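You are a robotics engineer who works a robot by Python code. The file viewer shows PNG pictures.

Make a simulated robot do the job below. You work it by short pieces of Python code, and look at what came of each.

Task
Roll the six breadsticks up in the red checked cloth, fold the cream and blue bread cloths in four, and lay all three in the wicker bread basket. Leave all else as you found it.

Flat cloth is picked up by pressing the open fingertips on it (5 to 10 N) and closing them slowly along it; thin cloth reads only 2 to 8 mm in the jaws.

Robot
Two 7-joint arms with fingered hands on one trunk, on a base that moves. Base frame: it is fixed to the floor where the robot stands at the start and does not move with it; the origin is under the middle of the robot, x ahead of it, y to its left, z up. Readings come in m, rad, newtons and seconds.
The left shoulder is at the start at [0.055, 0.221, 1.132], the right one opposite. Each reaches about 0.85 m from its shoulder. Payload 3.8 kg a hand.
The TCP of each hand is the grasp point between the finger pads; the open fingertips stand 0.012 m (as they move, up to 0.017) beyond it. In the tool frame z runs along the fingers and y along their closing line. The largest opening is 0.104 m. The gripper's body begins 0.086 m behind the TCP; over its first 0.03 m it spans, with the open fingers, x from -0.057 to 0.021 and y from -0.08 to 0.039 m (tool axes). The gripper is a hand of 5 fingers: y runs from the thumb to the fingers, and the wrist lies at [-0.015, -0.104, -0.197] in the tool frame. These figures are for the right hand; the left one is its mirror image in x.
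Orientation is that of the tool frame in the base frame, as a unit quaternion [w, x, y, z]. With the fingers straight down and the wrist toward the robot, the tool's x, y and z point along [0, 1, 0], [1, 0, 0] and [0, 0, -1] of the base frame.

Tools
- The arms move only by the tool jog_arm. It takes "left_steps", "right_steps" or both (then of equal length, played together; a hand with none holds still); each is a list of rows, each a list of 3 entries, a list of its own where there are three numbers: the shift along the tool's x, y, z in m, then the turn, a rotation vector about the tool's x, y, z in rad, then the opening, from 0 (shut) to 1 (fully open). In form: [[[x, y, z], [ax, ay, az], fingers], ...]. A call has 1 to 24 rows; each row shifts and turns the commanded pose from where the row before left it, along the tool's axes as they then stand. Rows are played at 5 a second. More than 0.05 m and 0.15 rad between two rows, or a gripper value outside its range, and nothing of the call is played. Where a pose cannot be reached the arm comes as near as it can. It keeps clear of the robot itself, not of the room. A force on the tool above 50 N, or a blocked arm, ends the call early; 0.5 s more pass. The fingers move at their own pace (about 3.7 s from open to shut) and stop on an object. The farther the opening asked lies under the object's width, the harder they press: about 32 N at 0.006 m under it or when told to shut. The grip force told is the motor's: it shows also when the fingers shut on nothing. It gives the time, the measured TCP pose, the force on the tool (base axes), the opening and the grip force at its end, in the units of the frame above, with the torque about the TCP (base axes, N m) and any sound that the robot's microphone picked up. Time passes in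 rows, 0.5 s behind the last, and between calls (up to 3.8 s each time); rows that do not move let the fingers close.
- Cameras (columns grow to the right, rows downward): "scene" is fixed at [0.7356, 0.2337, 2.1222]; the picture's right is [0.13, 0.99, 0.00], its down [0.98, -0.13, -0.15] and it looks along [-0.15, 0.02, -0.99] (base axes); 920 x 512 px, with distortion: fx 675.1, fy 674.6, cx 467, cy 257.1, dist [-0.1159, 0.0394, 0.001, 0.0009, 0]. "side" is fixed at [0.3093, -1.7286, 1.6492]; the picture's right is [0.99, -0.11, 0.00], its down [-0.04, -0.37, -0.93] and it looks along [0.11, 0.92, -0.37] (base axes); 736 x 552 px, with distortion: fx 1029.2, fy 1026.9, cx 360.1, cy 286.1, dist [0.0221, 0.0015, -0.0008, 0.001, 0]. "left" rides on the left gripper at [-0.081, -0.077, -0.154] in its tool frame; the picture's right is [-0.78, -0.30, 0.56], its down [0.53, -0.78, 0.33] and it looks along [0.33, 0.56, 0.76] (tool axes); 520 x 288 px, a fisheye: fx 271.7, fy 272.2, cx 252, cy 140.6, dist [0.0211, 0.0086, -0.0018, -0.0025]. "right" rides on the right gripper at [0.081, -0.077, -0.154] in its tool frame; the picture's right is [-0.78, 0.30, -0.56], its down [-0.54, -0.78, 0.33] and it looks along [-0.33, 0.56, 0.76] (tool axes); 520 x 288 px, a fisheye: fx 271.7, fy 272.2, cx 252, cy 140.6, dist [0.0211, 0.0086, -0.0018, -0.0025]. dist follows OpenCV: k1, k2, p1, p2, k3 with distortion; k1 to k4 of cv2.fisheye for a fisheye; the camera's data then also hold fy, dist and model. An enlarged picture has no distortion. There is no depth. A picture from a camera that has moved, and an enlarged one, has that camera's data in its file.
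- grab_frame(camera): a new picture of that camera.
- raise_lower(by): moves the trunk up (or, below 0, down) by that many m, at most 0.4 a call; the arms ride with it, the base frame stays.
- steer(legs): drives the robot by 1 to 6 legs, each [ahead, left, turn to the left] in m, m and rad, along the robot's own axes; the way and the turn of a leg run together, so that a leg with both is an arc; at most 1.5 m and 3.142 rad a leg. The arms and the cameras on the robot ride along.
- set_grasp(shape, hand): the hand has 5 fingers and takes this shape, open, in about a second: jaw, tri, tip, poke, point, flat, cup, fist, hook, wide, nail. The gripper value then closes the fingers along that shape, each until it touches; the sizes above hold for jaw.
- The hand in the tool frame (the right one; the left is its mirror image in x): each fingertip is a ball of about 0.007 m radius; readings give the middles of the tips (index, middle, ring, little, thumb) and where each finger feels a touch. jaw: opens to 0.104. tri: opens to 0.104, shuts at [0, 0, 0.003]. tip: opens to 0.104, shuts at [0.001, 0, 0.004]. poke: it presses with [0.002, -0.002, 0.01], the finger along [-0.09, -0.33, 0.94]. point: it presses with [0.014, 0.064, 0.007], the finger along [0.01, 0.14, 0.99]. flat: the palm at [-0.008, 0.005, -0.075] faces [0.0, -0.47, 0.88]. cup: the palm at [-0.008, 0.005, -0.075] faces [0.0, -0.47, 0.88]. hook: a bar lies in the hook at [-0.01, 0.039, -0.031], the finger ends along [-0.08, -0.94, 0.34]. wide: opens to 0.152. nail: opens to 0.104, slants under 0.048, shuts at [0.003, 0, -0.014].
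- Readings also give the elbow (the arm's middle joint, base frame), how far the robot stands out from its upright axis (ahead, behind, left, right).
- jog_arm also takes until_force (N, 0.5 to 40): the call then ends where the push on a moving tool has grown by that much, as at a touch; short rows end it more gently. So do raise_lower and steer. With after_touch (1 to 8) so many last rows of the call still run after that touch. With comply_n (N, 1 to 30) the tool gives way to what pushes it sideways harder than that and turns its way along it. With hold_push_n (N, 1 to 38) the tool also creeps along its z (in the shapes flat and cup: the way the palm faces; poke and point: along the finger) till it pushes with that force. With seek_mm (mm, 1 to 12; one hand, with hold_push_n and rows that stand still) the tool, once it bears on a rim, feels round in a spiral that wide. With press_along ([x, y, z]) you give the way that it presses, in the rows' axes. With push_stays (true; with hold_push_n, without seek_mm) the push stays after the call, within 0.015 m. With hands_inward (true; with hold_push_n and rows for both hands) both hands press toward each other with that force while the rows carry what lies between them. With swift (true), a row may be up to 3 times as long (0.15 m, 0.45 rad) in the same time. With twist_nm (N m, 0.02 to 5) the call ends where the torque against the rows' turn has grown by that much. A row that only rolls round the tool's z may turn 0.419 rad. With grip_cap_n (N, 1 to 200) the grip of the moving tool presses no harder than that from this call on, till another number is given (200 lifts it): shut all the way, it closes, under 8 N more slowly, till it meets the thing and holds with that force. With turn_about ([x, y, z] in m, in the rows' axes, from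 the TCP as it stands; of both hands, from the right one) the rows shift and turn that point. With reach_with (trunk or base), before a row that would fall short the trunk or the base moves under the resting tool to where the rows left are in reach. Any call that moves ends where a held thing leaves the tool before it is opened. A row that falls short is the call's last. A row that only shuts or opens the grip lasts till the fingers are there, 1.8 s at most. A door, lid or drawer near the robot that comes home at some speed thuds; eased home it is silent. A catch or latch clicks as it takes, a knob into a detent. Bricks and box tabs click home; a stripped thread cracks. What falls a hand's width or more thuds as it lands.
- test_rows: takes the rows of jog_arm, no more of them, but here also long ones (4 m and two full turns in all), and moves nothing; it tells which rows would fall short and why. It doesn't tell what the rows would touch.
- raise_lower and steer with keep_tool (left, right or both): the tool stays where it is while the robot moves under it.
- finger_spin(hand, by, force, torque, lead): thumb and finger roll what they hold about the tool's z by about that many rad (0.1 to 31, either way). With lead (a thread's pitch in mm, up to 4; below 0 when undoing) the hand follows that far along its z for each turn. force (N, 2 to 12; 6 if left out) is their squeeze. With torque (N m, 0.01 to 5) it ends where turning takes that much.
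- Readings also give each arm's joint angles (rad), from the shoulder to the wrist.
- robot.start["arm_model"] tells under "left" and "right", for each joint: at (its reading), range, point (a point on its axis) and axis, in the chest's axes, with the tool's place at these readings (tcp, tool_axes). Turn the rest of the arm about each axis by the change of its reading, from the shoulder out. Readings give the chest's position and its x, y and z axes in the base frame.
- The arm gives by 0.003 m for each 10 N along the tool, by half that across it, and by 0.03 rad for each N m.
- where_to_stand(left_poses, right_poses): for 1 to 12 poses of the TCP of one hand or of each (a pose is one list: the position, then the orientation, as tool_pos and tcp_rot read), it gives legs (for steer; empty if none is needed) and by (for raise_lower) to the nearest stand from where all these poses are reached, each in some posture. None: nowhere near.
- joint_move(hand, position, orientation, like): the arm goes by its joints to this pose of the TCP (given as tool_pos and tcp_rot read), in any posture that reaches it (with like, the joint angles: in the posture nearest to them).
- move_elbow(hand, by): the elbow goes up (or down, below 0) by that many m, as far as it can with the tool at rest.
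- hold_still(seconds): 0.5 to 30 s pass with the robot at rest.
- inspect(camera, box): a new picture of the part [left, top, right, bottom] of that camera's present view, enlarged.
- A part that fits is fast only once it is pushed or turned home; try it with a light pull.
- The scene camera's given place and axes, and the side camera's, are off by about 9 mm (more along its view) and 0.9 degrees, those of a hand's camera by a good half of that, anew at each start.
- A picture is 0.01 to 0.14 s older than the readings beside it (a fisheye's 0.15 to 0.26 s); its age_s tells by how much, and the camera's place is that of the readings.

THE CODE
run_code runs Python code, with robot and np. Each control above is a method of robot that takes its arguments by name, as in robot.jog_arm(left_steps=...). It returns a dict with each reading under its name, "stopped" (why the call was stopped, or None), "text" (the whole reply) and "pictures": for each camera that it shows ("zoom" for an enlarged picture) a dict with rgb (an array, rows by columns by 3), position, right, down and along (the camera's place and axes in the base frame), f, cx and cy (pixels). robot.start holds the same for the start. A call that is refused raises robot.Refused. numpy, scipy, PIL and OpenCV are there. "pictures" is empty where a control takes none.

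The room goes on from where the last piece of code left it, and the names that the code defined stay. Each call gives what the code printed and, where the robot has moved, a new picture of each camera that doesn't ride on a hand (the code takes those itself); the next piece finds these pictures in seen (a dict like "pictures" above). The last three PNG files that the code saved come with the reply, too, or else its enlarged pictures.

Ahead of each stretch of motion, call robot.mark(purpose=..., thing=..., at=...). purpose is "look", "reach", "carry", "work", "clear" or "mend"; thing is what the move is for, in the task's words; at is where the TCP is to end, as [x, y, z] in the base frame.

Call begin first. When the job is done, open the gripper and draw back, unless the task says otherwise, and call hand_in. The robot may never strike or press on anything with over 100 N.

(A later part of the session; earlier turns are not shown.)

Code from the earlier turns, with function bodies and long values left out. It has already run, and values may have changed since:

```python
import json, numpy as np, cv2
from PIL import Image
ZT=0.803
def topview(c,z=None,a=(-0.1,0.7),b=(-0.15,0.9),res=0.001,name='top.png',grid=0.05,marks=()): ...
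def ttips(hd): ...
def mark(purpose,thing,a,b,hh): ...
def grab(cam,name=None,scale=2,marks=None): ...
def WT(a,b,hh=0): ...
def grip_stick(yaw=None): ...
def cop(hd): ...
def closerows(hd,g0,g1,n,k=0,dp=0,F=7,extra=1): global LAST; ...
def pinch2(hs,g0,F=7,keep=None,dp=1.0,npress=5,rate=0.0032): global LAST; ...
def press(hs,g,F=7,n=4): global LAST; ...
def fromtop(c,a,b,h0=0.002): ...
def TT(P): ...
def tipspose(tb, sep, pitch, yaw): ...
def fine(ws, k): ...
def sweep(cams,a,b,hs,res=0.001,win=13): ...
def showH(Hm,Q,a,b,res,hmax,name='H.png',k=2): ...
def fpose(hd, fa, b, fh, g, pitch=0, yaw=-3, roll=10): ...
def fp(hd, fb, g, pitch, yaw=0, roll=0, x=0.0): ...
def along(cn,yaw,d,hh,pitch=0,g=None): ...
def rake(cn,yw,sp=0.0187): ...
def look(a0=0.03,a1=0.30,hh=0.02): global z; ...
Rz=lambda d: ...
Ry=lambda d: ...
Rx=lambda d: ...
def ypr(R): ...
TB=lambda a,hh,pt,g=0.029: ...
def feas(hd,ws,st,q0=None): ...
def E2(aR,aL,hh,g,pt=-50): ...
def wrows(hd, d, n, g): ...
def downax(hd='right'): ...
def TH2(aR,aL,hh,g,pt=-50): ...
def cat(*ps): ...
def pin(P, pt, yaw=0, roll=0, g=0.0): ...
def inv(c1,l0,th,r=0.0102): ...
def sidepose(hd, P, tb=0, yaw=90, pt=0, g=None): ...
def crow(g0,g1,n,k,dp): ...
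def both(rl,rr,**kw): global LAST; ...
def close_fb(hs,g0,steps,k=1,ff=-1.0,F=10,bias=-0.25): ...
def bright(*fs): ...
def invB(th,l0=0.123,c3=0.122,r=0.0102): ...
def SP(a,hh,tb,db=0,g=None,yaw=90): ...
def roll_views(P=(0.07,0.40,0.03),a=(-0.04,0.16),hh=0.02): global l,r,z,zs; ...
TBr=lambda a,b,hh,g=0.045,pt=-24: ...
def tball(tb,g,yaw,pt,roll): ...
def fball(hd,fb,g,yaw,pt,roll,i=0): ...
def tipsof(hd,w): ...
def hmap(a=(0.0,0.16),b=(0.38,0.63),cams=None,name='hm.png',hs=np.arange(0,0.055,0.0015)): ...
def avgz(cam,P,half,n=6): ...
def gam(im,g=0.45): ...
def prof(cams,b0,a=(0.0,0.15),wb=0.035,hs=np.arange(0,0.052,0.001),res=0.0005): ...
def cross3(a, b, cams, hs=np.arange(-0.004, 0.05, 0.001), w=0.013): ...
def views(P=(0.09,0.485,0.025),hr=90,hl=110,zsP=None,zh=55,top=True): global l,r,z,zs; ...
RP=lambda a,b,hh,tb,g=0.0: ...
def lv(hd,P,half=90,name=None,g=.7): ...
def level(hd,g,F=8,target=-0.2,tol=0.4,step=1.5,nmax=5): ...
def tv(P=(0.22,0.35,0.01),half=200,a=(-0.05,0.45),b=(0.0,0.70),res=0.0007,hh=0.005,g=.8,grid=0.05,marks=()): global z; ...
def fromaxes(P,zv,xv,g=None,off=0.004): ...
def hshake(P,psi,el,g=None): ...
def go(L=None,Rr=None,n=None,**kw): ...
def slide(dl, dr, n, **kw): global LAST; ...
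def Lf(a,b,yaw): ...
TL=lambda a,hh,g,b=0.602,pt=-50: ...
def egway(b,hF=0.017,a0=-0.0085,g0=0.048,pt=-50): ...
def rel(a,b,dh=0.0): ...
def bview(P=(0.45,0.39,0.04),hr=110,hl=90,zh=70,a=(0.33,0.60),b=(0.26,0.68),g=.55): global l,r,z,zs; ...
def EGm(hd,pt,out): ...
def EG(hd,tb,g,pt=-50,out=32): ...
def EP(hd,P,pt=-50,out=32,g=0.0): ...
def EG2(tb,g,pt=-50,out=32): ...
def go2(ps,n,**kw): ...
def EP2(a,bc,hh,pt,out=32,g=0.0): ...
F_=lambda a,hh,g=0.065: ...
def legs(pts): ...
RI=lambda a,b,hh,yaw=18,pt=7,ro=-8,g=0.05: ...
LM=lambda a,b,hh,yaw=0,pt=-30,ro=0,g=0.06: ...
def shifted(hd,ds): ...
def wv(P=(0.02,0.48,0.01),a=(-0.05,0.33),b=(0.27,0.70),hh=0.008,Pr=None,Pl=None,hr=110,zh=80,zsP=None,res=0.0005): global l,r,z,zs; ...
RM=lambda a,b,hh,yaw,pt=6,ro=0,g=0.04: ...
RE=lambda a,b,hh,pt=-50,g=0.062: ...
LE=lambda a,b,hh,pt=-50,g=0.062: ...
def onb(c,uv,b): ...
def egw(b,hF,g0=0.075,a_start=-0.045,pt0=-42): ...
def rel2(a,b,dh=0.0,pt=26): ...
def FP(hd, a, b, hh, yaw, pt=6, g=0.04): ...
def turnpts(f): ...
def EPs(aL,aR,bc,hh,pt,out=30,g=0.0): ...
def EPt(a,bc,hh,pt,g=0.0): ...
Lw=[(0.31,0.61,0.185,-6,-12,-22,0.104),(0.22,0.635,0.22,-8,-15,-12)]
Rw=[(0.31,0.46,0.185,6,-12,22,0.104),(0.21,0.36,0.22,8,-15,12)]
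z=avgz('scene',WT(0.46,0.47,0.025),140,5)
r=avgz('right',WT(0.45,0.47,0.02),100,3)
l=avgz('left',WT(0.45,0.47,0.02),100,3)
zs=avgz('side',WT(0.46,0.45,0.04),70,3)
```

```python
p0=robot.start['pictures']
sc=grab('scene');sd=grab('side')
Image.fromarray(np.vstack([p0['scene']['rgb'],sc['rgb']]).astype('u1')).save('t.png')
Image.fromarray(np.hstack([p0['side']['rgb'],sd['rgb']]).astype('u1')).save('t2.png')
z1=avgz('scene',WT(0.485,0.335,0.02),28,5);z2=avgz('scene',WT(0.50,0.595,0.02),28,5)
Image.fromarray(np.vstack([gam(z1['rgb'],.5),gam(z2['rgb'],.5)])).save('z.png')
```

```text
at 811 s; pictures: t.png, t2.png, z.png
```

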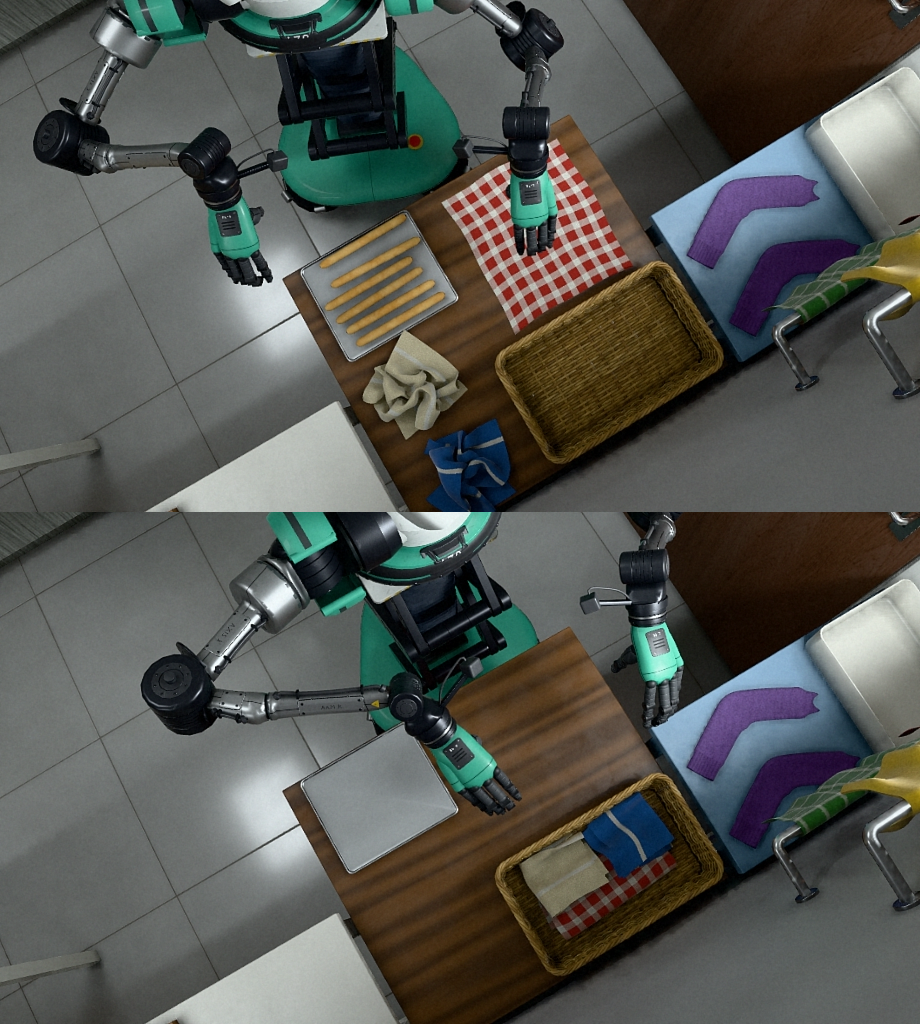

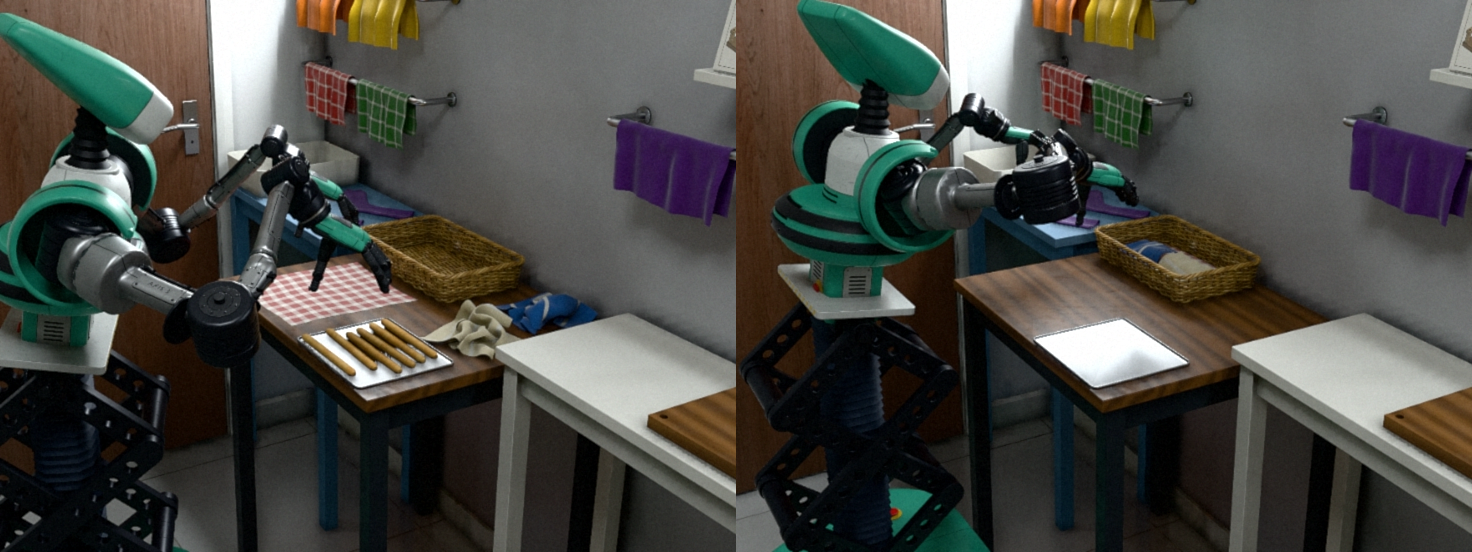

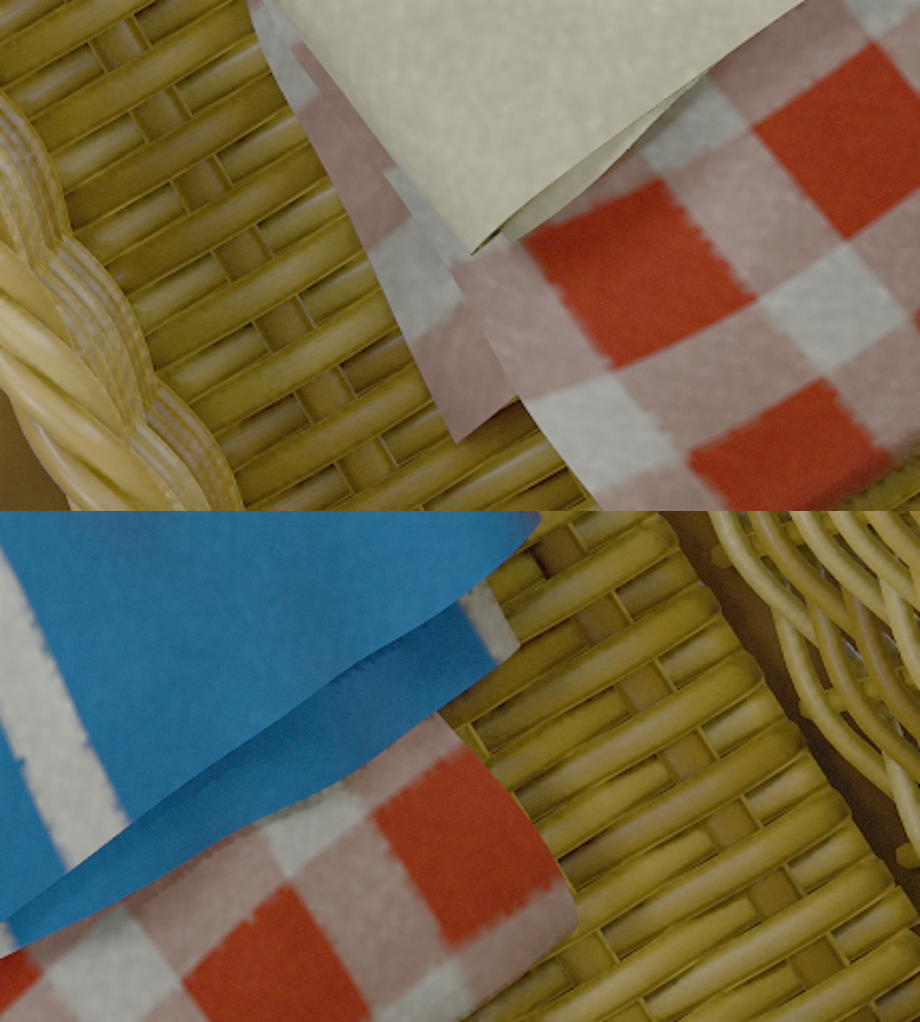

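```python
from PIL import Image
r1 = robot.grab_frame(camera="scene")
r2 = robot.grab_frame(camera="side")
Image.fromarray(np.asarray(r1["pictures"]["scene"]["rgb"]).astype(np.uint8)).save("final_scene.png")
Image.fromarray(np.asarray(r2["pictures"]["side"]["rgb"]).astype(np.uint8)).save("final_side.png")
print(r1["text"][:1500])
```

```text
taken
at 813 s; pictures: final_scene.png, final_side.png
```

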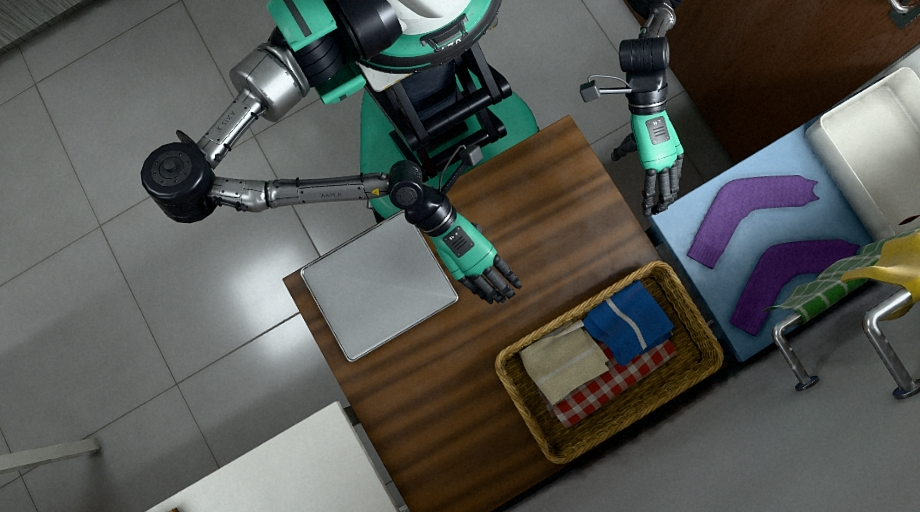

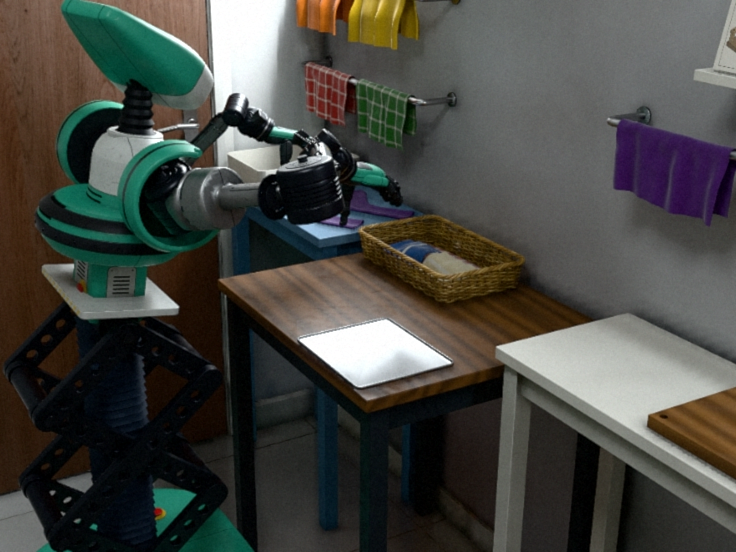

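Request:
hand_in()

```text
Handed in.
```

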